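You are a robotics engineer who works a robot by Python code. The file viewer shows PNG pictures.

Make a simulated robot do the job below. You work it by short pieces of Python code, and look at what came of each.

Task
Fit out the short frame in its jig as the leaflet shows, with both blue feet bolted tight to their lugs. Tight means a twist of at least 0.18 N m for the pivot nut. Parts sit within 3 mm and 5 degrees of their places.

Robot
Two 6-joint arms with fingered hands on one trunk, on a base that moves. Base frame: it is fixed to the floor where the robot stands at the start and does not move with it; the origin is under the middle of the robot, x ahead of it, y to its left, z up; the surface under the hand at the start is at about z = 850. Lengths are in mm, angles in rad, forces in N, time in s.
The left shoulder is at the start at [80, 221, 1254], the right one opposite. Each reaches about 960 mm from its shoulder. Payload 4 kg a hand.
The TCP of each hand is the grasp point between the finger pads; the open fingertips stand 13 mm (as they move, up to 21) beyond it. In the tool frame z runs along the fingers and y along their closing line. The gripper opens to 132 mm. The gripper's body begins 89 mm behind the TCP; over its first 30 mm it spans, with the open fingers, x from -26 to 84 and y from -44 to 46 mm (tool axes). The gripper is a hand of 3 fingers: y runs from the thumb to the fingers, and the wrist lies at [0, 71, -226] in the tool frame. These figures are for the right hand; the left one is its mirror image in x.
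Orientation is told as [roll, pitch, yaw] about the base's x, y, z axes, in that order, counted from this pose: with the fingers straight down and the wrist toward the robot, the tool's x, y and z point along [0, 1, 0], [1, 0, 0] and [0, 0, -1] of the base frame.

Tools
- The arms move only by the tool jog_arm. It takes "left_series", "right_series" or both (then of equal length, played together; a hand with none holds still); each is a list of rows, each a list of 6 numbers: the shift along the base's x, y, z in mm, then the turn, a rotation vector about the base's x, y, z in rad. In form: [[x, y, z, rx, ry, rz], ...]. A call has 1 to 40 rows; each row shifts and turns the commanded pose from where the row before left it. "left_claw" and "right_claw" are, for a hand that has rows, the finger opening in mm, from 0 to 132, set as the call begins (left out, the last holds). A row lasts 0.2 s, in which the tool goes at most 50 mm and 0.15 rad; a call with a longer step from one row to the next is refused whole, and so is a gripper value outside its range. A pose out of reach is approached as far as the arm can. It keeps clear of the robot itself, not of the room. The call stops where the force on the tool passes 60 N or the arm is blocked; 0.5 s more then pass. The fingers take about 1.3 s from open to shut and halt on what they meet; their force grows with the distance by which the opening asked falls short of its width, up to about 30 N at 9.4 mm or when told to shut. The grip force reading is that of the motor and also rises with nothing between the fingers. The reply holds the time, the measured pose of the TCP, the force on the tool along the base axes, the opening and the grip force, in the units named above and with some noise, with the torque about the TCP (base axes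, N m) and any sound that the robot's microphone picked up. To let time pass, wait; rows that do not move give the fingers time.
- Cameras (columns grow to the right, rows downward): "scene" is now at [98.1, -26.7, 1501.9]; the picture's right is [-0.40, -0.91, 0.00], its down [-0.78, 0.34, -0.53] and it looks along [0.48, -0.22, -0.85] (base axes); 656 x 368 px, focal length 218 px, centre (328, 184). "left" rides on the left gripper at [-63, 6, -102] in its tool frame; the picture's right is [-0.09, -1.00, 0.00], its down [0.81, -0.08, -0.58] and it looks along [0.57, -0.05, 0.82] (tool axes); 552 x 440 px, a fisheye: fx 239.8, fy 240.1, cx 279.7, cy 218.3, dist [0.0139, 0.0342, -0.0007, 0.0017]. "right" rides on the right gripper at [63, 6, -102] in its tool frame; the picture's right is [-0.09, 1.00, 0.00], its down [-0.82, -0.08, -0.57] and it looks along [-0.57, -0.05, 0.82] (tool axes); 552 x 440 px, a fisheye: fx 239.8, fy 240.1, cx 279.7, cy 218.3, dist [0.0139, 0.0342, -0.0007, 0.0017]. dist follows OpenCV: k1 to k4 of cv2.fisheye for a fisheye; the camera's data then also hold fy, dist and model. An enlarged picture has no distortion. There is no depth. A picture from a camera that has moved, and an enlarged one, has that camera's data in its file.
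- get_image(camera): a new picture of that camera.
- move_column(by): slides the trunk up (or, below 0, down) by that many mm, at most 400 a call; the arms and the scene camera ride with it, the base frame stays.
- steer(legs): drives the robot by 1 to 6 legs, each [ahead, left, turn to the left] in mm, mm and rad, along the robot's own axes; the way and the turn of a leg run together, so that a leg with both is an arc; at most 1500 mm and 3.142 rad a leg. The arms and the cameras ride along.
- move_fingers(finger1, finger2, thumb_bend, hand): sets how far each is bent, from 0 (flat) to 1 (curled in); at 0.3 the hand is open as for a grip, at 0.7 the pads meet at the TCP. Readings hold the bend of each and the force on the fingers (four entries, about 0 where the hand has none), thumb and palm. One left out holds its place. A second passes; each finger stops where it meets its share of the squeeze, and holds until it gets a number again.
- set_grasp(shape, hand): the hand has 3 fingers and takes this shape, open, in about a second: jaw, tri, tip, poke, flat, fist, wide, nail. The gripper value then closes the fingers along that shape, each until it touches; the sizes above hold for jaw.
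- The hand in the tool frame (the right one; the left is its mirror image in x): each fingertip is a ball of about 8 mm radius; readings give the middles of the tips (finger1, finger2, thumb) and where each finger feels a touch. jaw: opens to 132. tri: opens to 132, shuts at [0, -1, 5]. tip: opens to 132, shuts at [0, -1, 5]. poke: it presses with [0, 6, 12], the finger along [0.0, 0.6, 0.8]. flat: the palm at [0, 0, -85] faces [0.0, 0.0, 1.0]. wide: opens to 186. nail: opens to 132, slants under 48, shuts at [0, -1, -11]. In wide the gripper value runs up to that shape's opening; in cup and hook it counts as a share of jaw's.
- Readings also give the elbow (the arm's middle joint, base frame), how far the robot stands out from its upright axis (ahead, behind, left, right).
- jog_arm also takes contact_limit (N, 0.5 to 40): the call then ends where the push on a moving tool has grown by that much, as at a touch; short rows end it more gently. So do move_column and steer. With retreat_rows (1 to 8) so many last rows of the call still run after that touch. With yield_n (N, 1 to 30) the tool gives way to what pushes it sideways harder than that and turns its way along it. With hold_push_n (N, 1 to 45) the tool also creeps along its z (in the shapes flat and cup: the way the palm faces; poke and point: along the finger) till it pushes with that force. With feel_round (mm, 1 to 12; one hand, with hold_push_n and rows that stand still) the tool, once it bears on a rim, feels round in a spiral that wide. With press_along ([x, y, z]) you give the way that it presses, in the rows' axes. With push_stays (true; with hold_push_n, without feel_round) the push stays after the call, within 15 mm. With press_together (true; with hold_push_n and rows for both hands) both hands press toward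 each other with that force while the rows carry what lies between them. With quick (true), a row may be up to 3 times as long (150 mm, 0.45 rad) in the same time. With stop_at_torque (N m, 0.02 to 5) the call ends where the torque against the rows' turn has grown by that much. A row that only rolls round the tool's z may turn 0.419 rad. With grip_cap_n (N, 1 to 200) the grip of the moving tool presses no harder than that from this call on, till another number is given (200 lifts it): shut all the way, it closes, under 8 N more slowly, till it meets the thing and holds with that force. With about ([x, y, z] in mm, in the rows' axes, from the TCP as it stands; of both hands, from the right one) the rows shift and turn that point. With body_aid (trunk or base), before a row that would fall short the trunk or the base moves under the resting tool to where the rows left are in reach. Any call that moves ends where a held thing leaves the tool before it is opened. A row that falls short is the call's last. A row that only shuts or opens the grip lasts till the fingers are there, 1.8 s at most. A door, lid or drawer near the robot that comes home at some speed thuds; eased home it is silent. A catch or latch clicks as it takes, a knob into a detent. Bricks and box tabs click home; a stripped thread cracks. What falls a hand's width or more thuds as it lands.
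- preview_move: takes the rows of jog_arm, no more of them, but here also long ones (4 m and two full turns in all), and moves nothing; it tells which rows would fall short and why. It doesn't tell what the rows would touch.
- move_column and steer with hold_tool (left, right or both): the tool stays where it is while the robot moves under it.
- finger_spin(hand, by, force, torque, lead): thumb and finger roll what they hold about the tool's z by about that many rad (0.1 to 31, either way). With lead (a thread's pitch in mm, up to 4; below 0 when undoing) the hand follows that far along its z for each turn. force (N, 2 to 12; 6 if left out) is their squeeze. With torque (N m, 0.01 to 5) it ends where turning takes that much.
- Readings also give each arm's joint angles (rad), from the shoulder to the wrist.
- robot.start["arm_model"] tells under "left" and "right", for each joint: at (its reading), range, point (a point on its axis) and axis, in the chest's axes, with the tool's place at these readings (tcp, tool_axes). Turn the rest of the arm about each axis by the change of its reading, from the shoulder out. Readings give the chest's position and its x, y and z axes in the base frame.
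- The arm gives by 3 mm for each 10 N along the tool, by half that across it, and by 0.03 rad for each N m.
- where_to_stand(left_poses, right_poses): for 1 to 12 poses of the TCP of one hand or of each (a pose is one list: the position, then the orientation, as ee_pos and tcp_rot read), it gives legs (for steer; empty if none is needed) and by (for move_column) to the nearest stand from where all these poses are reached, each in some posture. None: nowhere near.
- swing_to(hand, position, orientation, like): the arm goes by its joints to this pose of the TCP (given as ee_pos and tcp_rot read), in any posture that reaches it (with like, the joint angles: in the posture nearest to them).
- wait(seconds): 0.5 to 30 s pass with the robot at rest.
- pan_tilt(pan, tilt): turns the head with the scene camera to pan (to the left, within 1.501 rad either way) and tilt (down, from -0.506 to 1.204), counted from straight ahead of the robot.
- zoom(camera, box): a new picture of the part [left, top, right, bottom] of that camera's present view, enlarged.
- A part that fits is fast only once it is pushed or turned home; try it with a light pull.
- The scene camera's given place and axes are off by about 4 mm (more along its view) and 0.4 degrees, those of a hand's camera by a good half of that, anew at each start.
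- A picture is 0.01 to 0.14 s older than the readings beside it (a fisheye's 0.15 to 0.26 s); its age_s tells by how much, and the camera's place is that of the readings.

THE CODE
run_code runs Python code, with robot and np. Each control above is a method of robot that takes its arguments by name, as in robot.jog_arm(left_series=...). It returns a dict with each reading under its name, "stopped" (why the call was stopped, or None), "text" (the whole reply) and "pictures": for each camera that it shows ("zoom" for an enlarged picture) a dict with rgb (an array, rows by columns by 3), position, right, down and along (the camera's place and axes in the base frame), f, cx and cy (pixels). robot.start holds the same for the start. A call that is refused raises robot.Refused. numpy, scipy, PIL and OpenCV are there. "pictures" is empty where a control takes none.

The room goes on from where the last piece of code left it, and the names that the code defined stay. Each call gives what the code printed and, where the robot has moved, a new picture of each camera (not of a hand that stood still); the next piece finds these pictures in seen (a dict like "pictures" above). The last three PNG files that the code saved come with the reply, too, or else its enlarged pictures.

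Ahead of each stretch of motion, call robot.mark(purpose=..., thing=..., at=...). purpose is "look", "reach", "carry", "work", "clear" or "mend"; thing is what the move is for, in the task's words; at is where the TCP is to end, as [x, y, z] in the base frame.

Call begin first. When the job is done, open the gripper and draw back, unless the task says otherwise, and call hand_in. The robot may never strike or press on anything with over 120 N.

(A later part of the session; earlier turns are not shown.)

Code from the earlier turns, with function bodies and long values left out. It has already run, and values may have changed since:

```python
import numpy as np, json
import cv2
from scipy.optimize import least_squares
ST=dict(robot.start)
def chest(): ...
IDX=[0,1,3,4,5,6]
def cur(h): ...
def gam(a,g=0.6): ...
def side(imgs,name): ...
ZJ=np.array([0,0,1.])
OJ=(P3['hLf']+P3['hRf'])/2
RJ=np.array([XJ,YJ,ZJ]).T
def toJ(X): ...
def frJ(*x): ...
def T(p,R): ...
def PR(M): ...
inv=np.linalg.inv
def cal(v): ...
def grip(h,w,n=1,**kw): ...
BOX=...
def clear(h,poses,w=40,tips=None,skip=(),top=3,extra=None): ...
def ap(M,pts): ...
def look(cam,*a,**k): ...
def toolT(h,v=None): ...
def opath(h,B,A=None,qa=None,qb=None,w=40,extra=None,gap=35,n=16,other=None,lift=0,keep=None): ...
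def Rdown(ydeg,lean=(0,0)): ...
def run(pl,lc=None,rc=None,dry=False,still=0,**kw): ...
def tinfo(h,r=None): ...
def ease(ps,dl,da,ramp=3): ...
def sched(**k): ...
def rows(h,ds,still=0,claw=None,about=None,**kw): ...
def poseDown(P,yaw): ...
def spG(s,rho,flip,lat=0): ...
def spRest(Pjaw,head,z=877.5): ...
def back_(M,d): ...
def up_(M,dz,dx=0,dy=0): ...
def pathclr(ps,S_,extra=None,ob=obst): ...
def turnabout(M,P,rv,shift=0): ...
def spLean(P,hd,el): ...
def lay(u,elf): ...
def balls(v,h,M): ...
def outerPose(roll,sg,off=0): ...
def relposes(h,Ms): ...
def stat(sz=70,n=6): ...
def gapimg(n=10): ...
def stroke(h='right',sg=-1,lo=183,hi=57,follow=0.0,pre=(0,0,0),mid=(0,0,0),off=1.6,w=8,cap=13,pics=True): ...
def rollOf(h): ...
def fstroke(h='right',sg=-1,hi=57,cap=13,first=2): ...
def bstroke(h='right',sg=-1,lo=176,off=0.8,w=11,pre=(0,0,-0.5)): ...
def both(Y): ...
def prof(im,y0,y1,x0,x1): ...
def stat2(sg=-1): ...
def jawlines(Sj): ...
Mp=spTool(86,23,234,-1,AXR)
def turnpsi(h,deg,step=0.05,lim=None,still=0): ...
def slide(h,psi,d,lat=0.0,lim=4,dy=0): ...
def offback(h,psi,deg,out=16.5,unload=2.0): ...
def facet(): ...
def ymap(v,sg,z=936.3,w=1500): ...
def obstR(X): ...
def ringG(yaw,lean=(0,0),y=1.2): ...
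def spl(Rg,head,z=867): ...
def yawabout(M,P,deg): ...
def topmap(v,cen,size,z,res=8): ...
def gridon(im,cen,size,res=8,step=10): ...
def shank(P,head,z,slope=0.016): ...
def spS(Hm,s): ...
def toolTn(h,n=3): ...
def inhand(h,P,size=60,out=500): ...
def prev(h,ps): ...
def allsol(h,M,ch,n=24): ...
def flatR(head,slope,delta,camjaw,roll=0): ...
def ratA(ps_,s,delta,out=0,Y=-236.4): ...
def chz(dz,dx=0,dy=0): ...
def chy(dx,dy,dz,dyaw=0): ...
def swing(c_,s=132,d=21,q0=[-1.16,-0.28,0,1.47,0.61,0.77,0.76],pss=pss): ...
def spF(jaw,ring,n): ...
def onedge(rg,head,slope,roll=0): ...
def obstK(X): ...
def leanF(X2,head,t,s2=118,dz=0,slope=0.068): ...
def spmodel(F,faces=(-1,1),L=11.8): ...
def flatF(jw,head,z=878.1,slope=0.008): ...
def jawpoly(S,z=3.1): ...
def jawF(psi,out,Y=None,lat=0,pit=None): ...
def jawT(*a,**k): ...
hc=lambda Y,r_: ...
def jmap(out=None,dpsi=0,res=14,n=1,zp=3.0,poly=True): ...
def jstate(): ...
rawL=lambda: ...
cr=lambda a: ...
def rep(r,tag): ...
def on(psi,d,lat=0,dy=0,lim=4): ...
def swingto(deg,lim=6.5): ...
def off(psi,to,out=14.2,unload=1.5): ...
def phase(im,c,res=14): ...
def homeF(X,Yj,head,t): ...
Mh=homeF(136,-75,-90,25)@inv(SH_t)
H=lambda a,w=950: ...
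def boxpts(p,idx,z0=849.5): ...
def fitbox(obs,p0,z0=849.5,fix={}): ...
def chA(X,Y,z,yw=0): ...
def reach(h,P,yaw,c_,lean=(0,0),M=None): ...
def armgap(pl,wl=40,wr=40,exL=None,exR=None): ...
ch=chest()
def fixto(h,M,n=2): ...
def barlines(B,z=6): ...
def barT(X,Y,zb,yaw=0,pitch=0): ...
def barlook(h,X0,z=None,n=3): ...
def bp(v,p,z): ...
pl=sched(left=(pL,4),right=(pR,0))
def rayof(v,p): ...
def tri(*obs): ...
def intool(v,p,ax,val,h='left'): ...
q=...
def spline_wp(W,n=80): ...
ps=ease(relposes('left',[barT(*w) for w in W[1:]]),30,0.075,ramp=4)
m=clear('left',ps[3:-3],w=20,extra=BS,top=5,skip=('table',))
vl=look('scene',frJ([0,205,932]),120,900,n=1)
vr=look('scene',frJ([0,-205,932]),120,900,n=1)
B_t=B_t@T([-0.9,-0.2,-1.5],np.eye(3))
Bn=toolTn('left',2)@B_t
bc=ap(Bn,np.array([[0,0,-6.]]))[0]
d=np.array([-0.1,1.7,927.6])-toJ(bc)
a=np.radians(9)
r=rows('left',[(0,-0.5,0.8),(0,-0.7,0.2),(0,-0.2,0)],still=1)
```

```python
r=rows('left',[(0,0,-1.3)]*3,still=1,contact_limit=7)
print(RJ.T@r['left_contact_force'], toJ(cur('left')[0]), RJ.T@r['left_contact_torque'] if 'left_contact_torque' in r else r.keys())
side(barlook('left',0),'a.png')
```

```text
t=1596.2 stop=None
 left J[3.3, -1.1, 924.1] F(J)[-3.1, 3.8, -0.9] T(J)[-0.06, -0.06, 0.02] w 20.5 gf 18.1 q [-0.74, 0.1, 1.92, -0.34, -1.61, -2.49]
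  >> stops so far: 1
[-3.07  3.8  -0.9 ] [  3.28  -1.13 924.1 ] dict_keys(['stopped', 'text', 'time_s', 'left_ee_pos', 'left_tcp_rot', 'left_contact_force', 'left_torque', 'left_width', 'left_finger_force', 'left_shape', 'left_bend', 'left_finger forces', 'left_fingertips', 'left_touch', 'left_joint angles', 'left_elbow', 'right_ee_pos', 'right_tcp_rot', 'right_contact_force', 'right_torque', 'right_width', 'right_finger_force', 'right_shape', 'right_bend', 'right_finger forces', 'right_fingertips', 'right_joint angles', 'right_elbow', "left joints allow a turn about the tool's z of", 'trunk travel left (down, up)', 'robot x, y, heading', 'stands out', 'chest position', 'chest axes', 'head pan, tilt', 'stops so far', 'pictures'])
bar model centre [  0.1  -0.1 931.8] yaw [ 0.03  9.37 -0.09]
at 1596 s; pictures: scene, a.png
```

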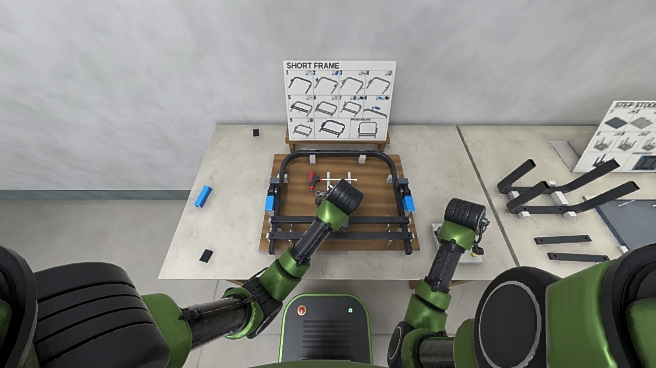

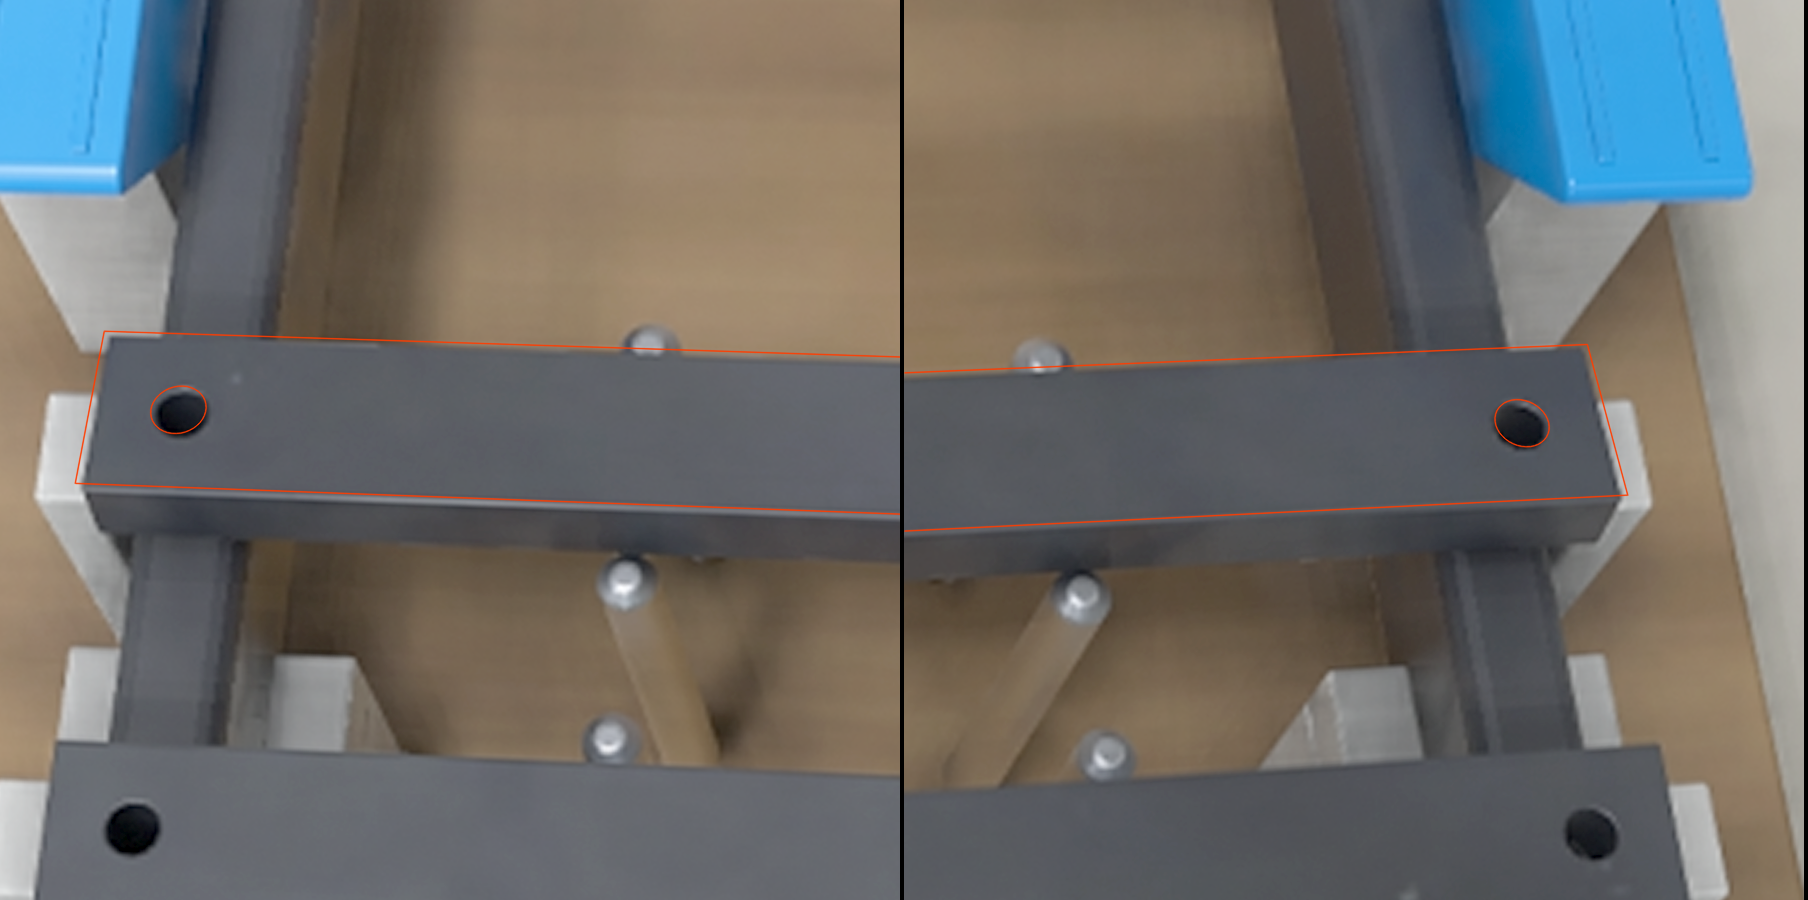

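```python
r=rows('left',[(-0.6,0.6,-0.9)],still=1,contact_limit=7)
robot.mark(purpose="clear", thing="far bar", at=frJ([2.5,-0.5,960]).tolist())
r=grip('left',29,3)
print(RJ.T@r['left_contact_force'])
side(barlook('left',0),'a.png')
```

```text
t=1596.8 stop=None
 left J[2.8, -1.8, 922.6] F(J)[-0.9, 3.4, 0.1] T(J)[-0.05, -0.01, 0.0] w 20.5 gf 17.8 q [-0.74, 0.1, 1.92, -0.34, -1.6, -2.49]
  >> stops so far: 1
t=1598.6 stop=None
 left J[2.6, -1.9, 922.7] F(J)[-0.8, 0.6, 0.6] T(J)[0.04, 0.03, 0.0] w 29.2 gf 0.1 q [-0.74, 0.1, 1.92, -0.34, -1.6, -2.49]
  >> stops so far: 1
  tips [[-11.8, 23.2, -10.6], [11.8, 22.5, -10.6], [0.1, -23.0, -12.5]] forces [0.4, 0.1, 0.0, 0.0, 0.0, 0.0]
[-0.79  0.59  0.6 ]
bar model centre [ -0.5  -0.7 930.8] yaw [ 0.05  9.36 -0.09]
at 1599 s; pictures: scene, left, a.png
```

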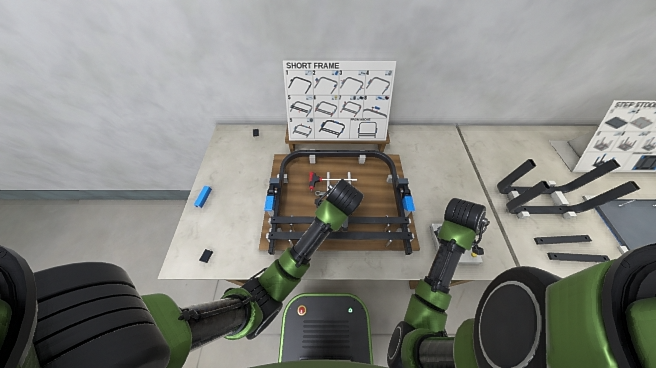

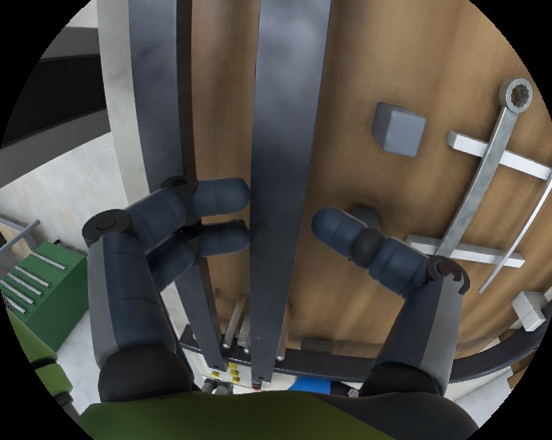

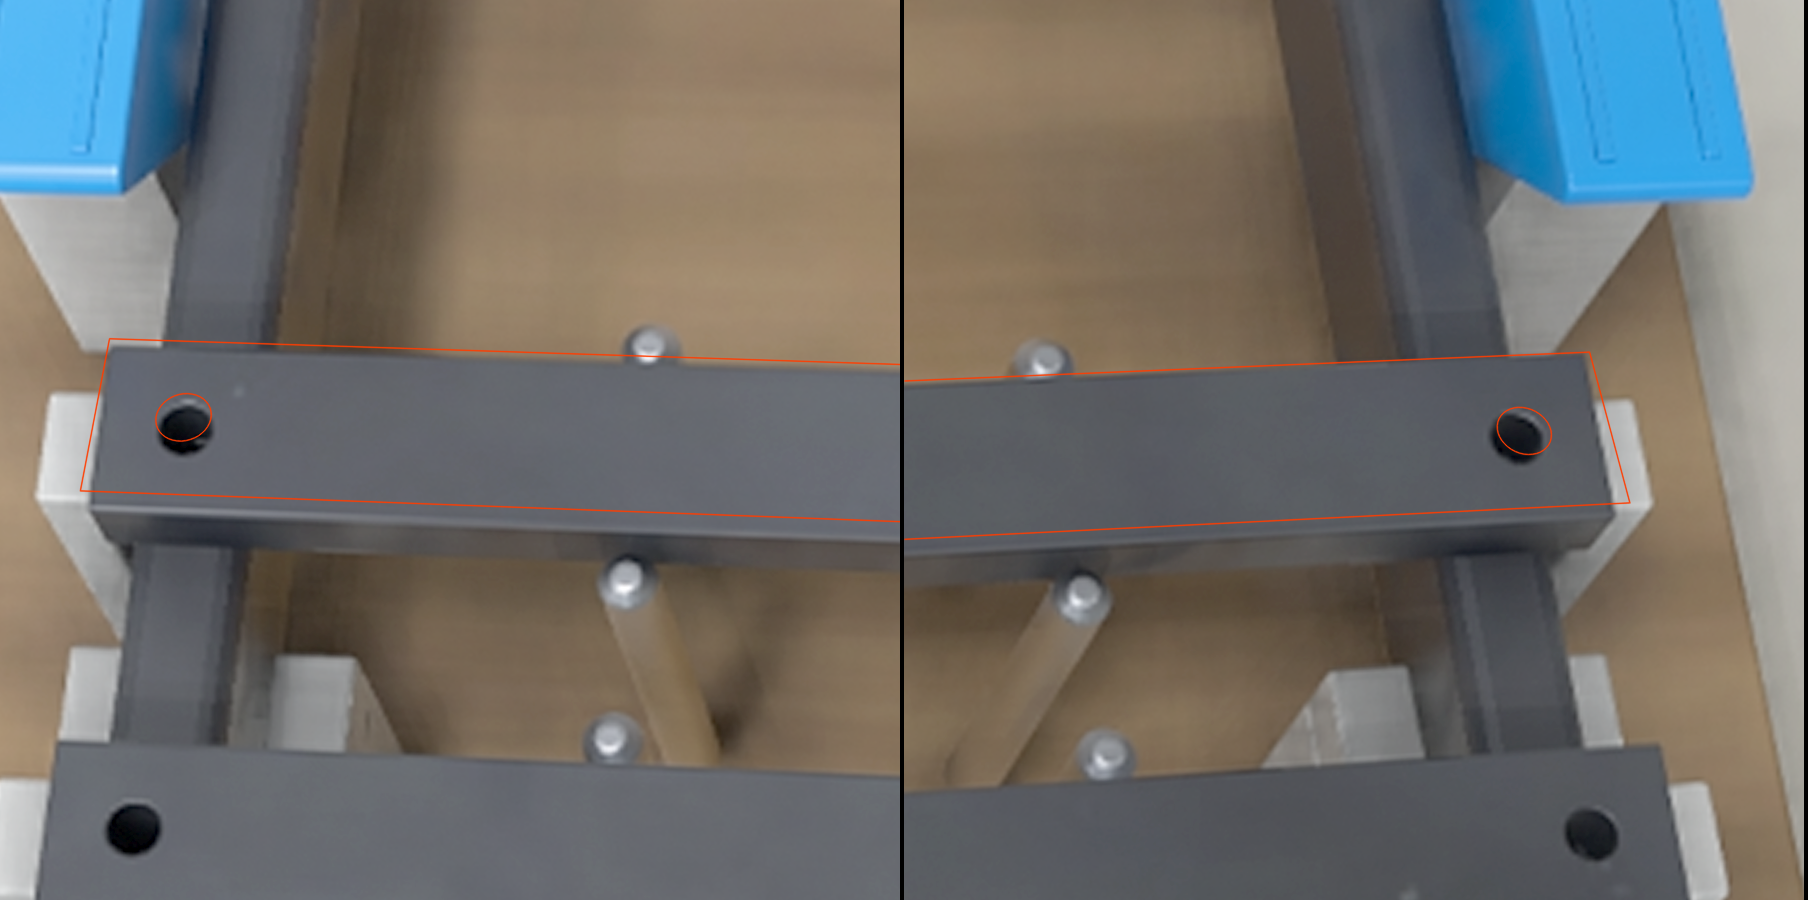

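```python
def holefit(v,P,z,r=3.75,size=24,res=0.1,thr=None):
    im=topmap(v,P[:2],size,z,res); return im
vs=[look('scene',frJ([x,y,934]),40,600,n=3) for x,y in[(0,230),(0,-231),(-55,230),(-55,-231)]]
ims=[gridon(gam(topmap(v,c,24,934,0.06)),c,24,0.06,4) for v,c in zip(vs,[(0,230),(0,-231),(-55,230),(-55,-231)])]
side(ims,'a.png')
v1=look('right',frJ([-59.3,-374.1,880]),110,900,n=3)
v2=look('scene',frJ([-59.3,-420,880]),200,900,n=3)
side([v1['rgb'],v2['rgb']],'b.png')
```

```text
at 1599 s; pictures: b.png
```

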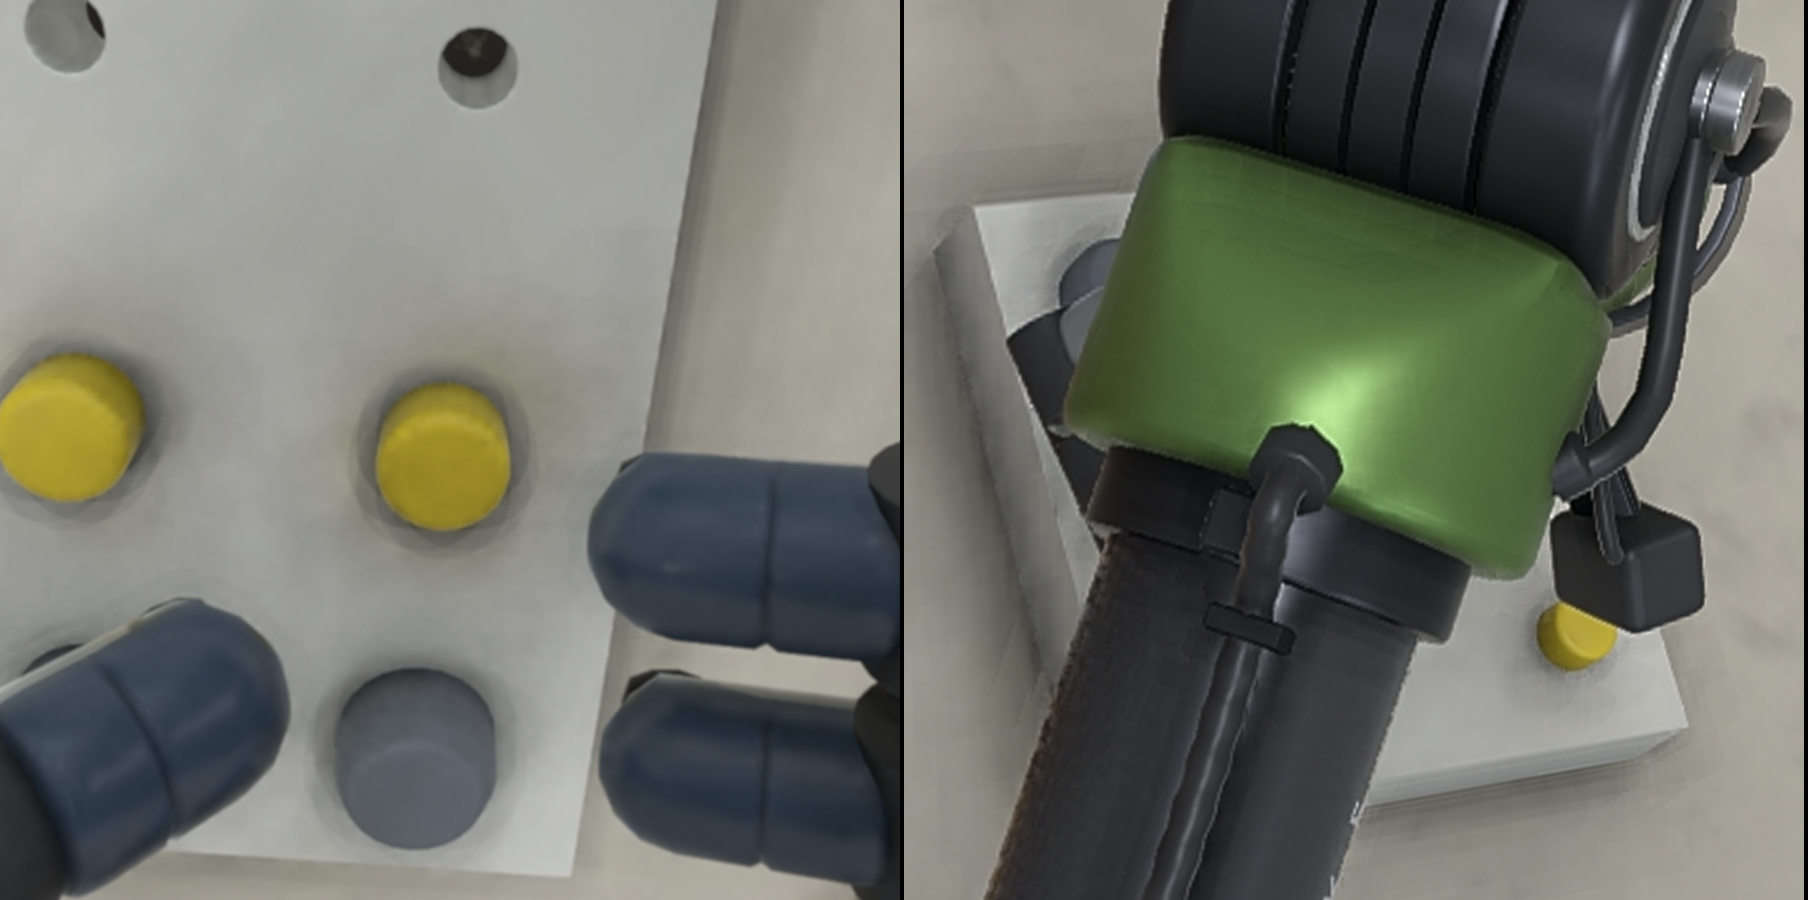

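```python
cs=[(0,230),(0,-231),(-55,230),(-55,-231)]
ims=[gridon(topmap(v,c,24,934,18),c,24,18,4) for v,c in zip(vs,cs)]
side(ims,'a.png')
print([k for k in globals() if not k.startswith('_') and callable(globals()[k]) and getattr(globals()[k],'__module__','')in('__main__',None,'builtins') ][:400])
print(BOX.keys() if isinstance(BOX,dict) else BOX)
```

```text
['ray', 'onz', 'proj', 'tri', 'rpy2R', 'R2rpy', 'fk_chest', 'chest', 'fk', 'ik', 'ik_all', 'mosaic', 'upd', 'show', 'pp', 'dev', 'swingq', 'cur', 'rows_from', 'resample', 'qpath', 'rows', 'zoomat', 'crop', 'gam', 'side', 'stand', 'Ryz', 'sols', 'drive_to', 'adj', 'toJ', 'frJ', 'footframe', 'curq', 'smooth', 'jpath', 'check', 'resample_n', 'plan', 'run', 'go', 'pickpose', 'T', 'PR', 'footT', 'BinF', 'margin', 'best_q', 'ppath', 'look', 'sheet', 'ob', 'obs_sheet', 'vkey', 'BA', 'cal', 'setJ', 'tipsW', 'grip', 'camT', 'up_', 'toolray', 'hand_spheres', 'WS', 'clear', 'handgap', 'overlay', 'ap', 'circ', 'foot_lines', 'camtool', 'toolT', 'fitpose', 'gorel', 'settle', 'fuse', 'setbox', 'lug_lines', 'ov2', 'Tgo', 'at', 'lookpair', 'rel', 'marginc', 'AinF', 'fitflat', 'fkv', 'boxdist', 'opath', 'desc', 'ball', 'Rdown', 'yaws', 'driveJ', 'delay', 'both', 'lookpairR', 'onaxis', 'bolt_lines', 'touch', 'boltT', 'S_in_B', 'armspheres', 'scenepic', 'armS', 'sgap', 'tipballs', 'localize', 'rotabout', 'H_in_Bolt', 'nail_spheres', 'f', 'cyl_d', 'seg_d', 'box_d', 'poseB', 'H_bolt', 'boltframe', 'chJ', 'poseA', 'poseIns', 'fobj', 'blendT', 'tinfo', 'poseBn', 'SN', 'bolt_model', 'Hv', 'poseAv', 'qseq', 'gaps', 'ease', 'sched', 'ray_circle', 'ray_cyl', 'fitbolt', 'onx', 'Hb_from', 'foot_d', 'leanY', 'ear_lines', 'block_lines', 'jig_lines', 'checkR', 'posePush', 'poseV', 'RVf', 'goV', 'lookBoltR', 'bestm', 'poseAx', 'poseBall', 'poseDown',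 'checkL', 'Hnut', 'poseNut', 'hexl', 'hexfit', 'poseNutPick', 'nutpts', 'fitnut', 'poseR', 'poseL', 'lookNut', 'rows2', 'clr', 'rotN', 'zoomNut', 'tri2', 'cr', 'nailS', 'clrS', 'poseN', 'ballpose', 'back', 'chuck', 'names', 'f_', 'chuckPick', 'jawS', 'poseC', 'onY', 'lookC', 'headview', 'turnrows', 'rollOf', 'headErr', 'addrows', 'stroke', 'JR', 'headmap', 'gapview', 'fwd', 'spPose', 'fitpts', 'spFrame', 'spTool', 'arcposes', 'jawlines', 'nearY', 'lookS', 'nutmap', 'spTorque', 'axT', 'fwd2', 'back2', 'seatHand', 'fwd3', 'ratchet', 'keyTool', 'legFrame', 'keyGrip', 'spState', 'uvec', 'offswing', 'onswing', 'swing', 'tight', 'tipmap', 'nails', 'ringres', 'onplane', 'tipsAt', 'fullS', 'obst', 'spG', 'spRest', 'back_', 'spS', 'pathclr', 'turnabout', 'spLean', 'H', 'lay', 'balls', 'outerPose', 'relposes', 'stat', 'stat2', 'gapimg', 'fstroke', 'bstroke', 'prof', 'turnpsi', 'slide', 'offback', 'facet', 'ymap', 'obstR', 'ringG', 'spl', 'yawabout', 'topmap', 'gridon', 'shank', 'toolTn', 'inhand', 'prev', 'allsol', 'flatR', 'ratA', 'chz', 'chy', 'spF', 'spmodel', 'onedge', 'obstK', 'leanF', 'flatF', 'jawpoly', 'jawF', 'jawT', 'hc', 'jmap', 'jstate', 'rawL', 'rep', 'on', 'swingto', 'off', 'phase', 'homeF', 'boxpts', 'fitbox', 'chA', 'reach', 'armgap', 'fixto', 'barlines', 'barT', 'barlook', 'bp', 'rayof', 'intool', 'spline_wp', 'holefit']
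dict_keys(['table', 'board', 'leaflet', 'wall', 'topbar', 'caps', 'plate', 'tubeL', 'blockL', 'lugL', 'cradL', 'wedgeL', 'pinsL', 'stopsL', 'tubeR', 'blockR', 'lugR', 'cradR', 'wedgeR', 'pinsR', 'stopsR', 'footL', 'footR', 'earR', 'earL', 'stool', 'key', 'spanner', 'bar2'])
at 1599 s; pictures: a.png
```

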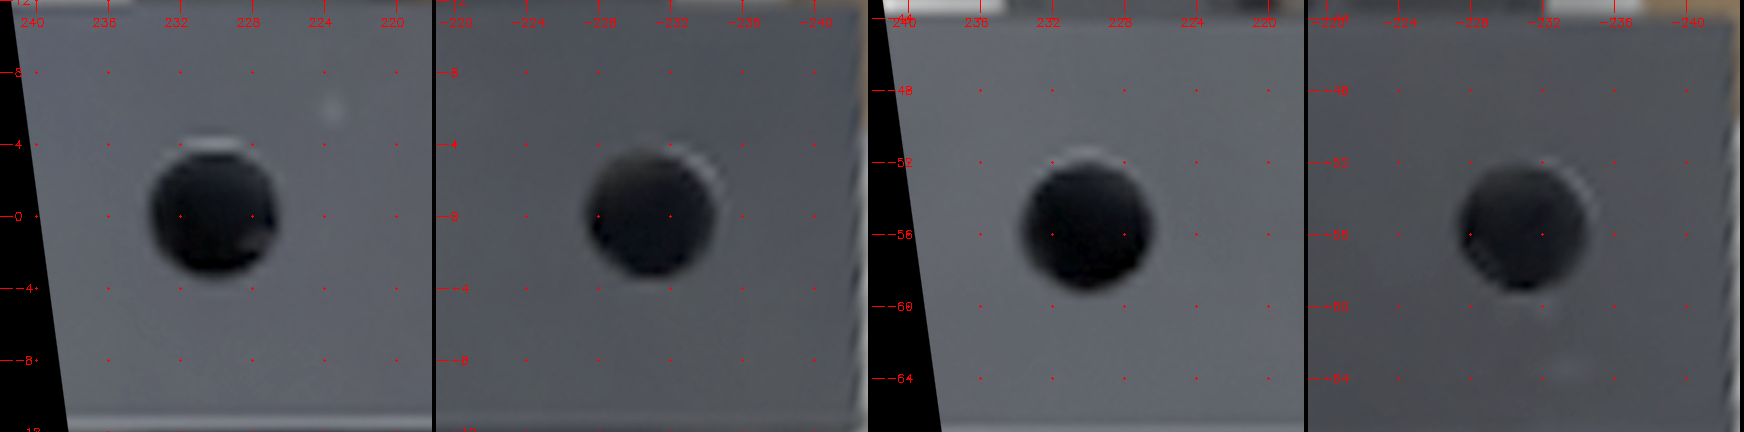

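```python
BOX['bar1']=([-12,-243,922],[12.5,243,934.2])
def projN(c_,X):
    d=np.asarray(X,float)-np.array(c_['position']); z=d@c_['along']
    return np.c_[c_['cx']+c_['f']*(d@c_['right'])/z,c_['cy']+c_['f']*(d@c_['down'])/z]
def rcyl(R,h0,h1,fil=1.5,n=48):
    t=np.linspace(0,2*np.pi,n,endpoint=False); P=[]
    for a in np.linspace(0,np.pi/2,4):
        r=R-fil+fil*np.cos(a)
        for z in(h1-fil+fil*np.sin(a),h0+fil-fil*np.sin(a)): P.append(np.c_[r*np.cos(t),r*np.sin(t),np.full(n,z)])
    return np.vstack(P)
def hulld(px,Q):
    from scipy.spatial import ConvexHull
    E=ConvexHull(px).equations; return (Q@E[:,:2].T+E[:,2]).max(1)
def ymask(v,near=None):
    im=v['rgb'].astype(float); s=(im[...,0]+im[...,1])/2-im[...,2]; s=s/np.maximum((im[...,0]+im[...,1])/2,30)
    m=(cv2.GaussianBlur(s,(0,0),1.2)>0.45).astype(np.uint8); n,lab,st,ce=cv2.connectedComponentsWithStats(m)
    near=np.array(m.shape[::-1])/2 if near is None else near
    k=min([i for i in range(1,n) if st[i,4]>300],key=lambda i:np.linalg.norm(ce[i]-near)); m=(lab==k).astype(np.uint8)
    c=max(cv2.findContours(m,cv2.RETR_EXTERNAL,cv2.CHAIN_APPROX_NONE)[0],key=len)[:,0].astype(float)+0.5
    return m,c
def fitpin(v,P,z0=874.4,free=False):
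    c_=cal(v); m,c=ymask(v,projN(c_,[frJ([P[0],P[1],z0+5])])[0])
    def pts(x):
        R,hh=(x[2],x[3]) if free else (8,9.3)
        return (rcyl(R,z0,z0+hh)+[x[0],x[1],0])@RJ.T+OJ
    s=least_squares(lambda x:hulld(projN(c_,pts(x)),c[::3]),[P[0],P[1]]+([8,9.3] if free else []),loss='soft_l1',diff_step=None,x_scale=1)
    im=gam(v['rgb'],0.7).copy(); hp=cv2.convexHull(projN(c_,pts(s.x)).astype(np.float32))[:,0]; cv2.polylines(im,[np.round((hp-0.5)*8).astype(np.int32)],True,(255,0,0),1,cv2.LINE_AA,3)
    print(' pin',s.x.round(2),'rms',np.sqrt(np.mean(s.fun**2)).round(2)); return s.x,im
v1=look('right',frJ([-59.3,-374.1,880]),50,800,n=3)
x,im=fitpin(v1,(-59.3,-374.1)); x2,im2=fitpin(v1,(-59.3,-374.1),free=True)
side([im,im2],'a.png')
Mt=toolT('right',v1); print(toJ(Mt[:3,3]),toJ(cur('right')[0]), ST['right_fingertips'])
```

```text
pin [ -59.08 -374.47] rms 3.1
 pin [ -59.65 -374.52    7.71   11.17] rms 1.42
[ -60.3  -374.17  914.31] [ -60.64 -373.75  914.4 ] [[12.6, 21.4, -10.7], [-13.0, 20.7, -10.2], [0.4, -22.6, -11.8]]
at 1599 s; pictures: a.png
```

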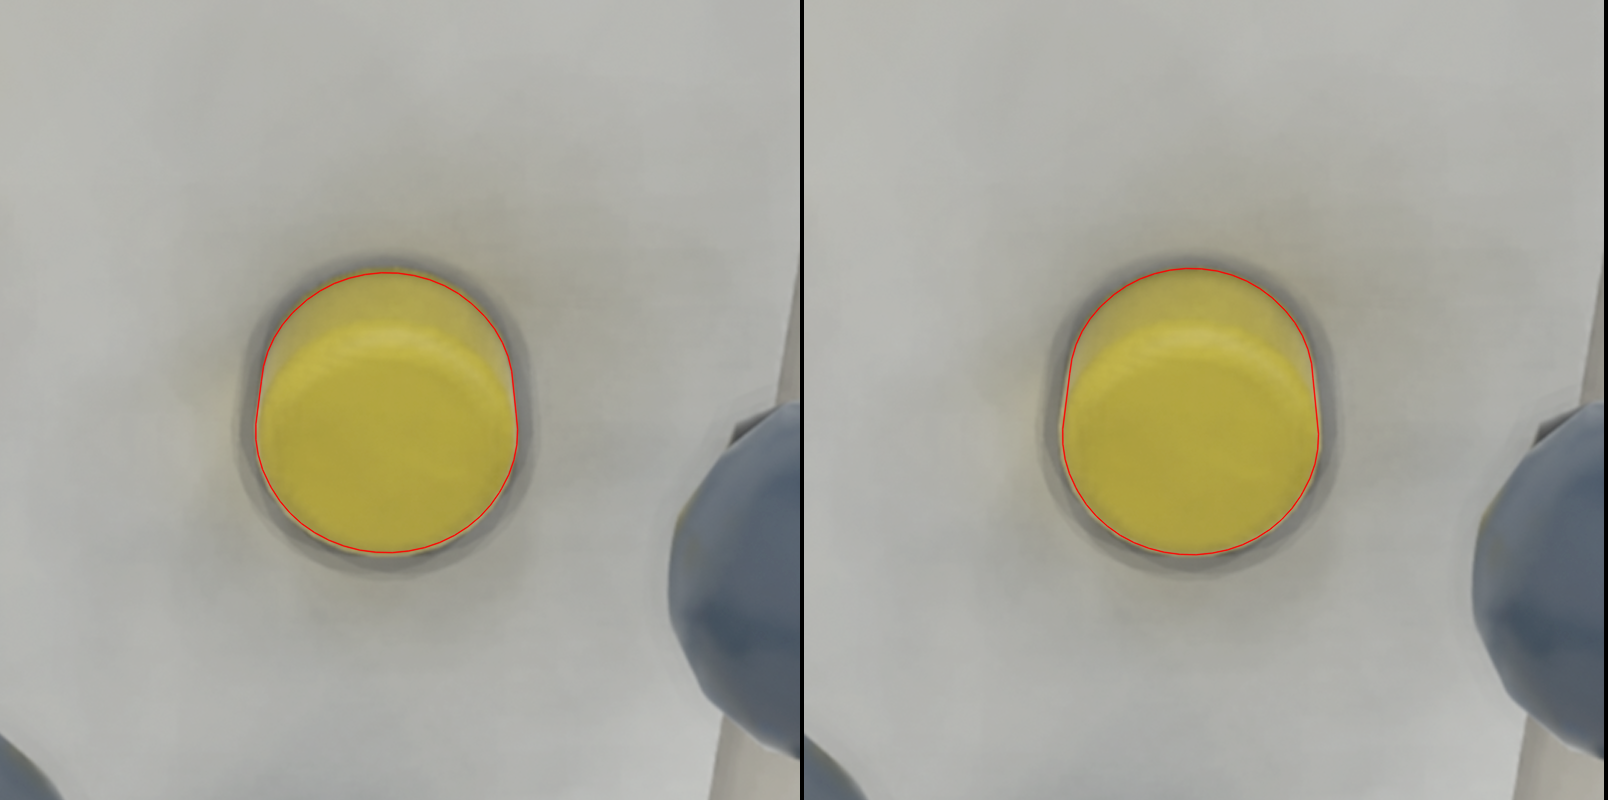

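```python
def pinpick(P,yaw,z=874.4,yc=2.6):
    R_=Rdown(yaw); return T(frJ([P[0],P[1],z])-R_[:,1]*yc,R_)
pL,RL=cur('left'); A1=(pL-RL[:,2]*22,RL); A2=(pL-RL[:,2]*22+ZJ*20,RL)
Mh=poseDown([-105.8,474,915],165); m,q=reach('left',[-105.8,474,915],165,ch); print(m,q.round(2))
ps=[(pL,RL),A1]+opath('left',PR(Mh),A=A2,qb=q,w=36,lift=30)
psL=ease(ps,38,0.12,3); print(len(psL)); clear('left',psL[3:],36); print(prev('left',psL))
print([toJ(p).round().tolist() for p,_ in psL])
Mp=pinpick((-59.3,-374.5),100,880); psR=ease(relposes('right',[Mp]),12,0.1,2); print(len(psR))
pl=sched(left=(psL,0),right=(psR,len(psL)-len(psR))); print(armgap(pl,36,26))
```

```text
Traceback (most recent call last):
  File "code454", line 4, in <module>
    Mh=poseDown([-105.8,474,915],165); m,q=reach('left',[-105.8,474,915],165,ch); print(m,q.round(2))
                                                                                          ^^^^^^^
AttributeError: 'list' object has no attribute 'round'. Did you mean: 'count'?
at 1599 s; pictures: none, as the robot has not moved
```

```python
for z in(900,915,940):
  for yw in(150,165,180):
    m,q=reach('left',[-105.8,474,z],yw,ch); print(z,yw,round(m,2),np.round(q,2))
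print(toJ(ch[0]), toJ(chest()[0]) if callable(chest) else None)
```

```text
900 150 0.19 [ 0.98 -0.22  0.    2.17  0.72 -1.81  1.86]
900 165 0.19 [ 0.97 -0.27  0.    2.21  0.65 -1.64  2.06]
900 180 0.14 [ 0.93 -0.32  0.    2.24  0.55 -1.48  2.28]
915 150 0.16 [ 0.98 -0.21  0.    2.2   0.73 -1.85  1.9 ]
915 165 0.2 [ 0.97 -0.26  0.    2.24  0.65 -1.68  2.09]
915 180 0.15 [ 0.93 -0.31  0.    2.28  0.54 -1.52  2.31]
940 150 0.1 [ 0.98 -0.18  0.    2.26  0.75 -1.91  1.95]
940 165 0.22 [ 0.97 -0.24  0.    2.3   0.66 -1.75  2.14]
940 180 0.18 [ 0.93 -0.28  0.    2.34  0.54 -1.59  2.35]
[-403.29   51.53 1410.4 ] [-404.68   49.31 1410.5 ]
at 1599 s; pictures: none, as the robot has not moved
```

```python
Mh=poseDown([-105.8,474,915],165); m,q=reach('left',[-105.8,474,915],165,ch); q=np.array(q)
ps=[(pL,RL),A1]+opath('left',PR(Mh),A=A2,qb=q,w=36,lift=30)
psL=ease(ps,38,0.12,3); print(len(psL)); clear('left',psL[3:],36); print(prev('left',psL))
print([toJ(p).round().tolist() for p,_ in psL])
Mp=pinpick((-59.3,-374.5),100,880); psR=ease(relposes('right',[Mp]),12,0.1,2); print(len(psR))
pl=sched(left=(psL,0),right=(psR,len(psL)-len(psR))); print(armgap(pl,36,26))
```

```text
56
 clear left [('bar1', (22.8, 0, 28)), ('bar2', (31.0, 0, 0)), ('footL', (32.5, 28, 28))]
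[]
[[3.0, -2.0, 923.0], [4.0, -2.0, 932.0], [6.0, -2.0, 952.0], [8.0, 2.0, 966.0], [11.0, 10.0, 970.0], [13.0, 17.0, 973.0], [16.0, 25.0, 976.0], [19.0, 34.0, 979.0], [21.0, 43.0, 983.0], [24.0, 53.0, 986.0], [27.0, 62.0, 989.0], [29.0, 71.0, 992.0], [31.0, 79.0, 994.0], [33.0, 88.0, 997.0], [36.0, 98.0, 999.0], [38.0, 108.0, 1002.0], [40.0, 119.0, 1005.0], [42.0, 129.0, 1007.0], [43.0, 137.0, 1009.0], [44.0, 148.0, 1011.0], [46.0, 159.0, 1013.0], [47.0, 170.0, 1014.0], [48.0, 181.0, 1016.0], [48.0, 192.0, 1017.0], [48.0, 204.0, 1018.0], [48.0, 212.0, 1019.0], [48.0, 224.0, 1019.0], [47.0, 236.0, 1019.0], [46.0, 248.0, 1019.0], [44.0, 260.0, 1018.0], [42.0, 271.0, 1016.0], [40.0, 280.0, 1014.0], [37.0, 292.0, 1011.0], [33.0, 303.0, 1008.0], [29.0, 315.0, 1004.0], [24.0, 326.0, 999.0], [18.0, 337.0, 995.0], [12.0, 347.0, 990.0], [8.0, 355.0, 987.0], [1.0, 365.0, 982.0], [-6.0, 374.0, 977.0], [-13.0, 384.0, 972.0], [-21.0, 393.0, 966.0], [-28.0, 401.0, 961.0], [-34.0, 408.0, 958.0], [-42.0, 416.0, 953.0], [-50.0, 424.0, 948.0], [-58.0, 432.0, 943.0], [-65.0, 439.0, 938.0], [-73.0, 446.0, 934.0], [-81.0, 453.0, 929.0], [-87.0, 458.0, 926.0], [-94.0, 464.0, 921.0], [-100.0, 469.0, 918.0], [-104.0, 472.0, 916.0], [-106.0, 474.0, 915.0]]
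6
[179, 181, 186, 198, 217, 232, 248, 255, 260, 264, 268, 272, 274, 277, 278, 280, 281, 281, 282, 281, 281, 280, 278, 277, 275, 273, 271, 269, 266, 264, 261, 260, 257, 255, 252, 250, 247, 245, 243, 241, 239, 237, 235, 233, 232, 231, 230, 229, 228, 228, 229, 228, 228, 228, 228, 228]
at 1599 s; pictures: scene
```

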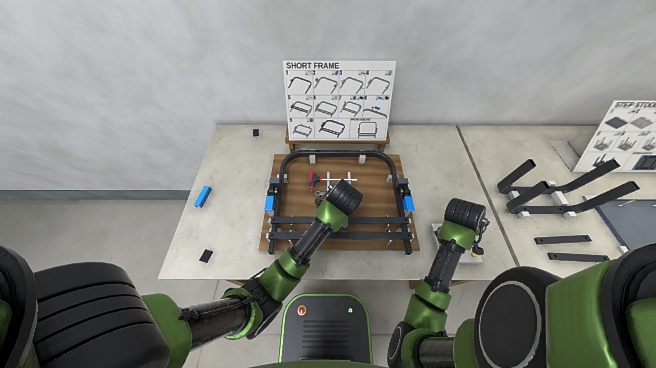

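```python
def rr(h,P,yws,c_=None):
    for yw in yws:
        m,q=reach(h,P,yw,c_ or ch); print(' ',h,P,yw,round(m,2),np.round(q,2)[IDX] if q is not None else None)
rr('left',[-105.8,474,850],[255,240]); rr('left',[-105.8,474,915],[255])
rr('left',[147,-243,958],[180,90])
rr('left',[62,-37,875],[90,270]); rr('left',[62,37,875],[90,270]); rr('left',[-115,230,905],[90,270]); rr('left',[-115,-230,905],[90,270])
rr('right',[62,-37,875],[90,270]); rr('right',[62,37,875],[90,270]); rr('right',[-115,230,905],[90,270]); rr('right',[-115,-230,905],[90,270])
rr('left',[129.4,553,860],[260,80]); rr('left',[322.8,0,915],[180,0])
```

```text
left [-105.8, 474, 850] 255 0.09 [ 0.59 -0.37  2.13 -0.47 -1.24 -2.39]
  left [-105.8, 474, 850] 240 0.06 [ 0.65 -0.4   2.15 -0.28 -1.11 -2.71]
  left [-105.8, 474, 915] 255 0.13 [ 0.59 -0.33  2.3  -0.44 -1.42 -2.48]
  left [147, -243, 958] 180 0.54 [-0.91  0.86  0.79 -0.57 -1.23 -2.16]
  left [147, -243, 958] 90 0.57 [-0.75  0.84  0.82  0.53 -1.2   2.25]
  left [62, -37, 875] 90 0.57 [-0.55  0.21  1.62  0.59 -1.44  2.16]
  left [62, -37, 875] 270 -1.74 [-0.76  0.41  1.29 -0.58 -2.01 -1.04]
  left [62, 37, 875] 90 0.46 [-0.4   0.12  1.73  0.63 -1.54  2.05]
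  left [62, 37, 875] 270 -1.6 [-0.65  0.25  1.52 -0.63 -2.01 -1.19]
  left [-115, 230, 905] 90 0.03 [ 0.14 -0.43  2.34  0.74 -1.91  1.69]
  left [-115, 230, 905] 270 -1.12 [-0.43 -0.43  2.32 -0.69 -2.01 -1.44]
  left [-115, -230, 905] 90 0.32 [-1.11  0.29  1.6   0.3  -1.25  2.68]
  left [-115, -230, 905] 270 -1.53 [-1.22  1.13  0.03 -0.24 -1.94 -0.35]
  right [62, -37, 875] 90 -0.8 [-0.48  0.13  1.7  -0.7  -2.01 -1.37]
  right [62, -37, 875] 270 0.31 [-0.16  0.05  1.82  0.69 -1.69  1.88]
  right [62, 37, 875] 90 -1.45 [-0.61  0.21  1.58 -0.65 -2.01 -1.23]
  right [62, 37, 875] 270 0.43 [-0.34  0.09  1.76  0.65 -1.58  2.01]
  right [-115, 230, 905] 90 -4.79 [-1.12  0.16  1.66 -0.38 -2.01 -0.68]
  right [-115, 230, 905] 270 0.4 [-1.    0.06  1.89  0.36 -1.35  2.6 ]
  right [-115, -230, 905] 90 0.02 [-0.05 -0.44  2.34 -0.73 -1.86 -1.75]
  right [-115, -230, 905] 270 -1.49 [ 0.48 -0.42  2.31  0.67 -2.01  1.38]
  left [129.4, 553, 860] 260 0.68 [ 0.45  0.3   1.44 -0.57 -1.33 -2.17]
  left [129.4, 553, 860] 80 -0.62 [ 0.64  0.62  0.91  0.52 -2.01  0.89]
  left [322.8, 0, 915] 180 0.41 [-0.44  0.81  0.76 -0.34 -0.95 -2.59]
  left [322.8, 0, 915] 0 -3.09 [-0.36  1.12  0.21  0.24 -1.76  0.35]
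at 1599 s; pictures: none, as the robot has not moved
```

```python
Mh=poseDown([-105.8,474,905],255); m,q=reach('left',[-105.8,474,905],255,ch); q=np.array(q)
ps=[(pL,RL),A1]+opath('left',PR(Mh),A=A2,qb=q,w=36,lift=30)
psL=ease(ps,40,0.12,3); print(len(psL)); clear('left',psL[3:],36); print(prev('left',psL))
print([toJ(p).round().tolist() for p,_ in psL])
Mp=pinpick((-59.3,-374.5),100,880); psR=ease(relposes('right',[Mp]),12,0.1,2); print(len(psR))
pl=sched(left=(psL,0),right=(psR,len(psL)-len(psR))); print(armgap(pl,36,26))
```

```text
18
 clear left [('bar1', (27.1, 0, 28)), ('bar2', (33.3, 7, 14)), ('stopsL', (35.6, 7, 14))]
[]
[[3.0, -2.0, 923.0], [4.0, -2.0, 934.0], [6.0, -2.0, 953.0], [8.0, 13.0, 971.0], [8.0, 52.0, 983.0], [4.0, 90.0, 989.0], [-3.0, 128.0, 991.0], [-13.0, 168.0, 991.0], [-23.0, 205.0, 988.0], [-33.0, 242.0, 983.0], [-43.0, 278.0, 976.0], [-53.0, 317.0, 965.0], [-64.0, 352.0, 954.0], [-74.0, 387.0, 941.0], [-87.0, 424.0, 927.0], [-96.0, 448.0, 917.0], [-102.0, 465.0, 909.0], [-106.0, 474.0, 905.0]]
6
[179, 181, 186, 204, 240, 258, 267, 275, 280, 283, 281, 277, 269, 259, 247, 237, 231, 228]
at 1599 s; pictures: scene
```

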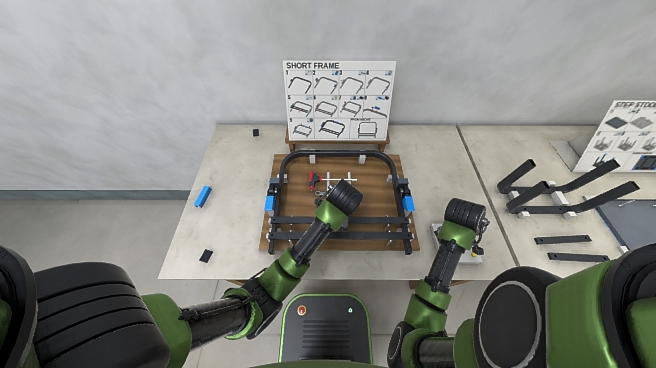

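```python
robot.mark(purpose="reach", thing="yellow pin", at=Mp[:3,3].round(1).tolist())
r=run(pl)
def pinview(P,h='right',size=60):
    v=look(h,frJ([P[0],P[1],880]),size,800,n=3); x,im=fitpin(v,P); Mt=toolT(h,v)
    c=ap(inv(Mt),[frJ([x[0],x[1],874.4])])[0]; print(' pin base in tool',c.round(2),'tool axis',(RJ.T@Mt[:3,2]).round(3)); return x,im,Mt
x,im,Mt=pinview((-59.3,-374.5))
side([im]+[gridon(topmap(look('scene',frJ([x_,y_,934]),40,600,n=2),(x_,y_),24,934,16),(x_,y_),24,16,4) for x_,y_ in cs[:2]],'a.png')
```

```text
left: 17 rows, ik err 0.0000, margins [1.13 0.12 0.17 2.42 0.15 0.46], end q [ 0.59 -0.34  0.    2.27 -0.44 -1.39 -2.47], elbow zmin 1034
 right: 17 rows, ik err 0.0000, margins [1.39 0.23 0.37 2.31 0.48 0.68], end q [ 0.48 -0.23  0.    2.11 -0.54 -1.43 -2.28], elbow zmin 1036
t=1603.1 stop=None
 left J[-106.2, 474.1, 904.4] F(J)[0.1, 0.5, 0.2] T(J)[0.0, -0.01, -0.03] w 29.2 gf 0.1 q [0.59, -0.35, 2.28, -0.44, -1.38, -2.47]
 right J[-58.5, -375.3, 880.6] F(J)[0.0, -0.1, 0.5] T(J)[-0.04, 0.06, -0.01] w 26.5 gf 0.1 q [0.49, -0.23, 2.12, -0.54, -1.43, -2.28]
  >> stops so far: 1
  left J [-106.2  474.1  904.4]  miss(J) [-0.4  0.1 -0.6] rot miss [ 3. -1. -3.]
  right J [ -58.5 -375.3  880.6]  miss(J) [0.7 1.4 0.5] rot miss [ 1. -3.  1.]
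 pin [ -57.98 -374.2 ] rms 3.98
 pin base in tool [-1.04  1.45  6.51] tool axis [ 0. -0. -1.]
at 1603 s; pictures: scene, right, left, a.png
```

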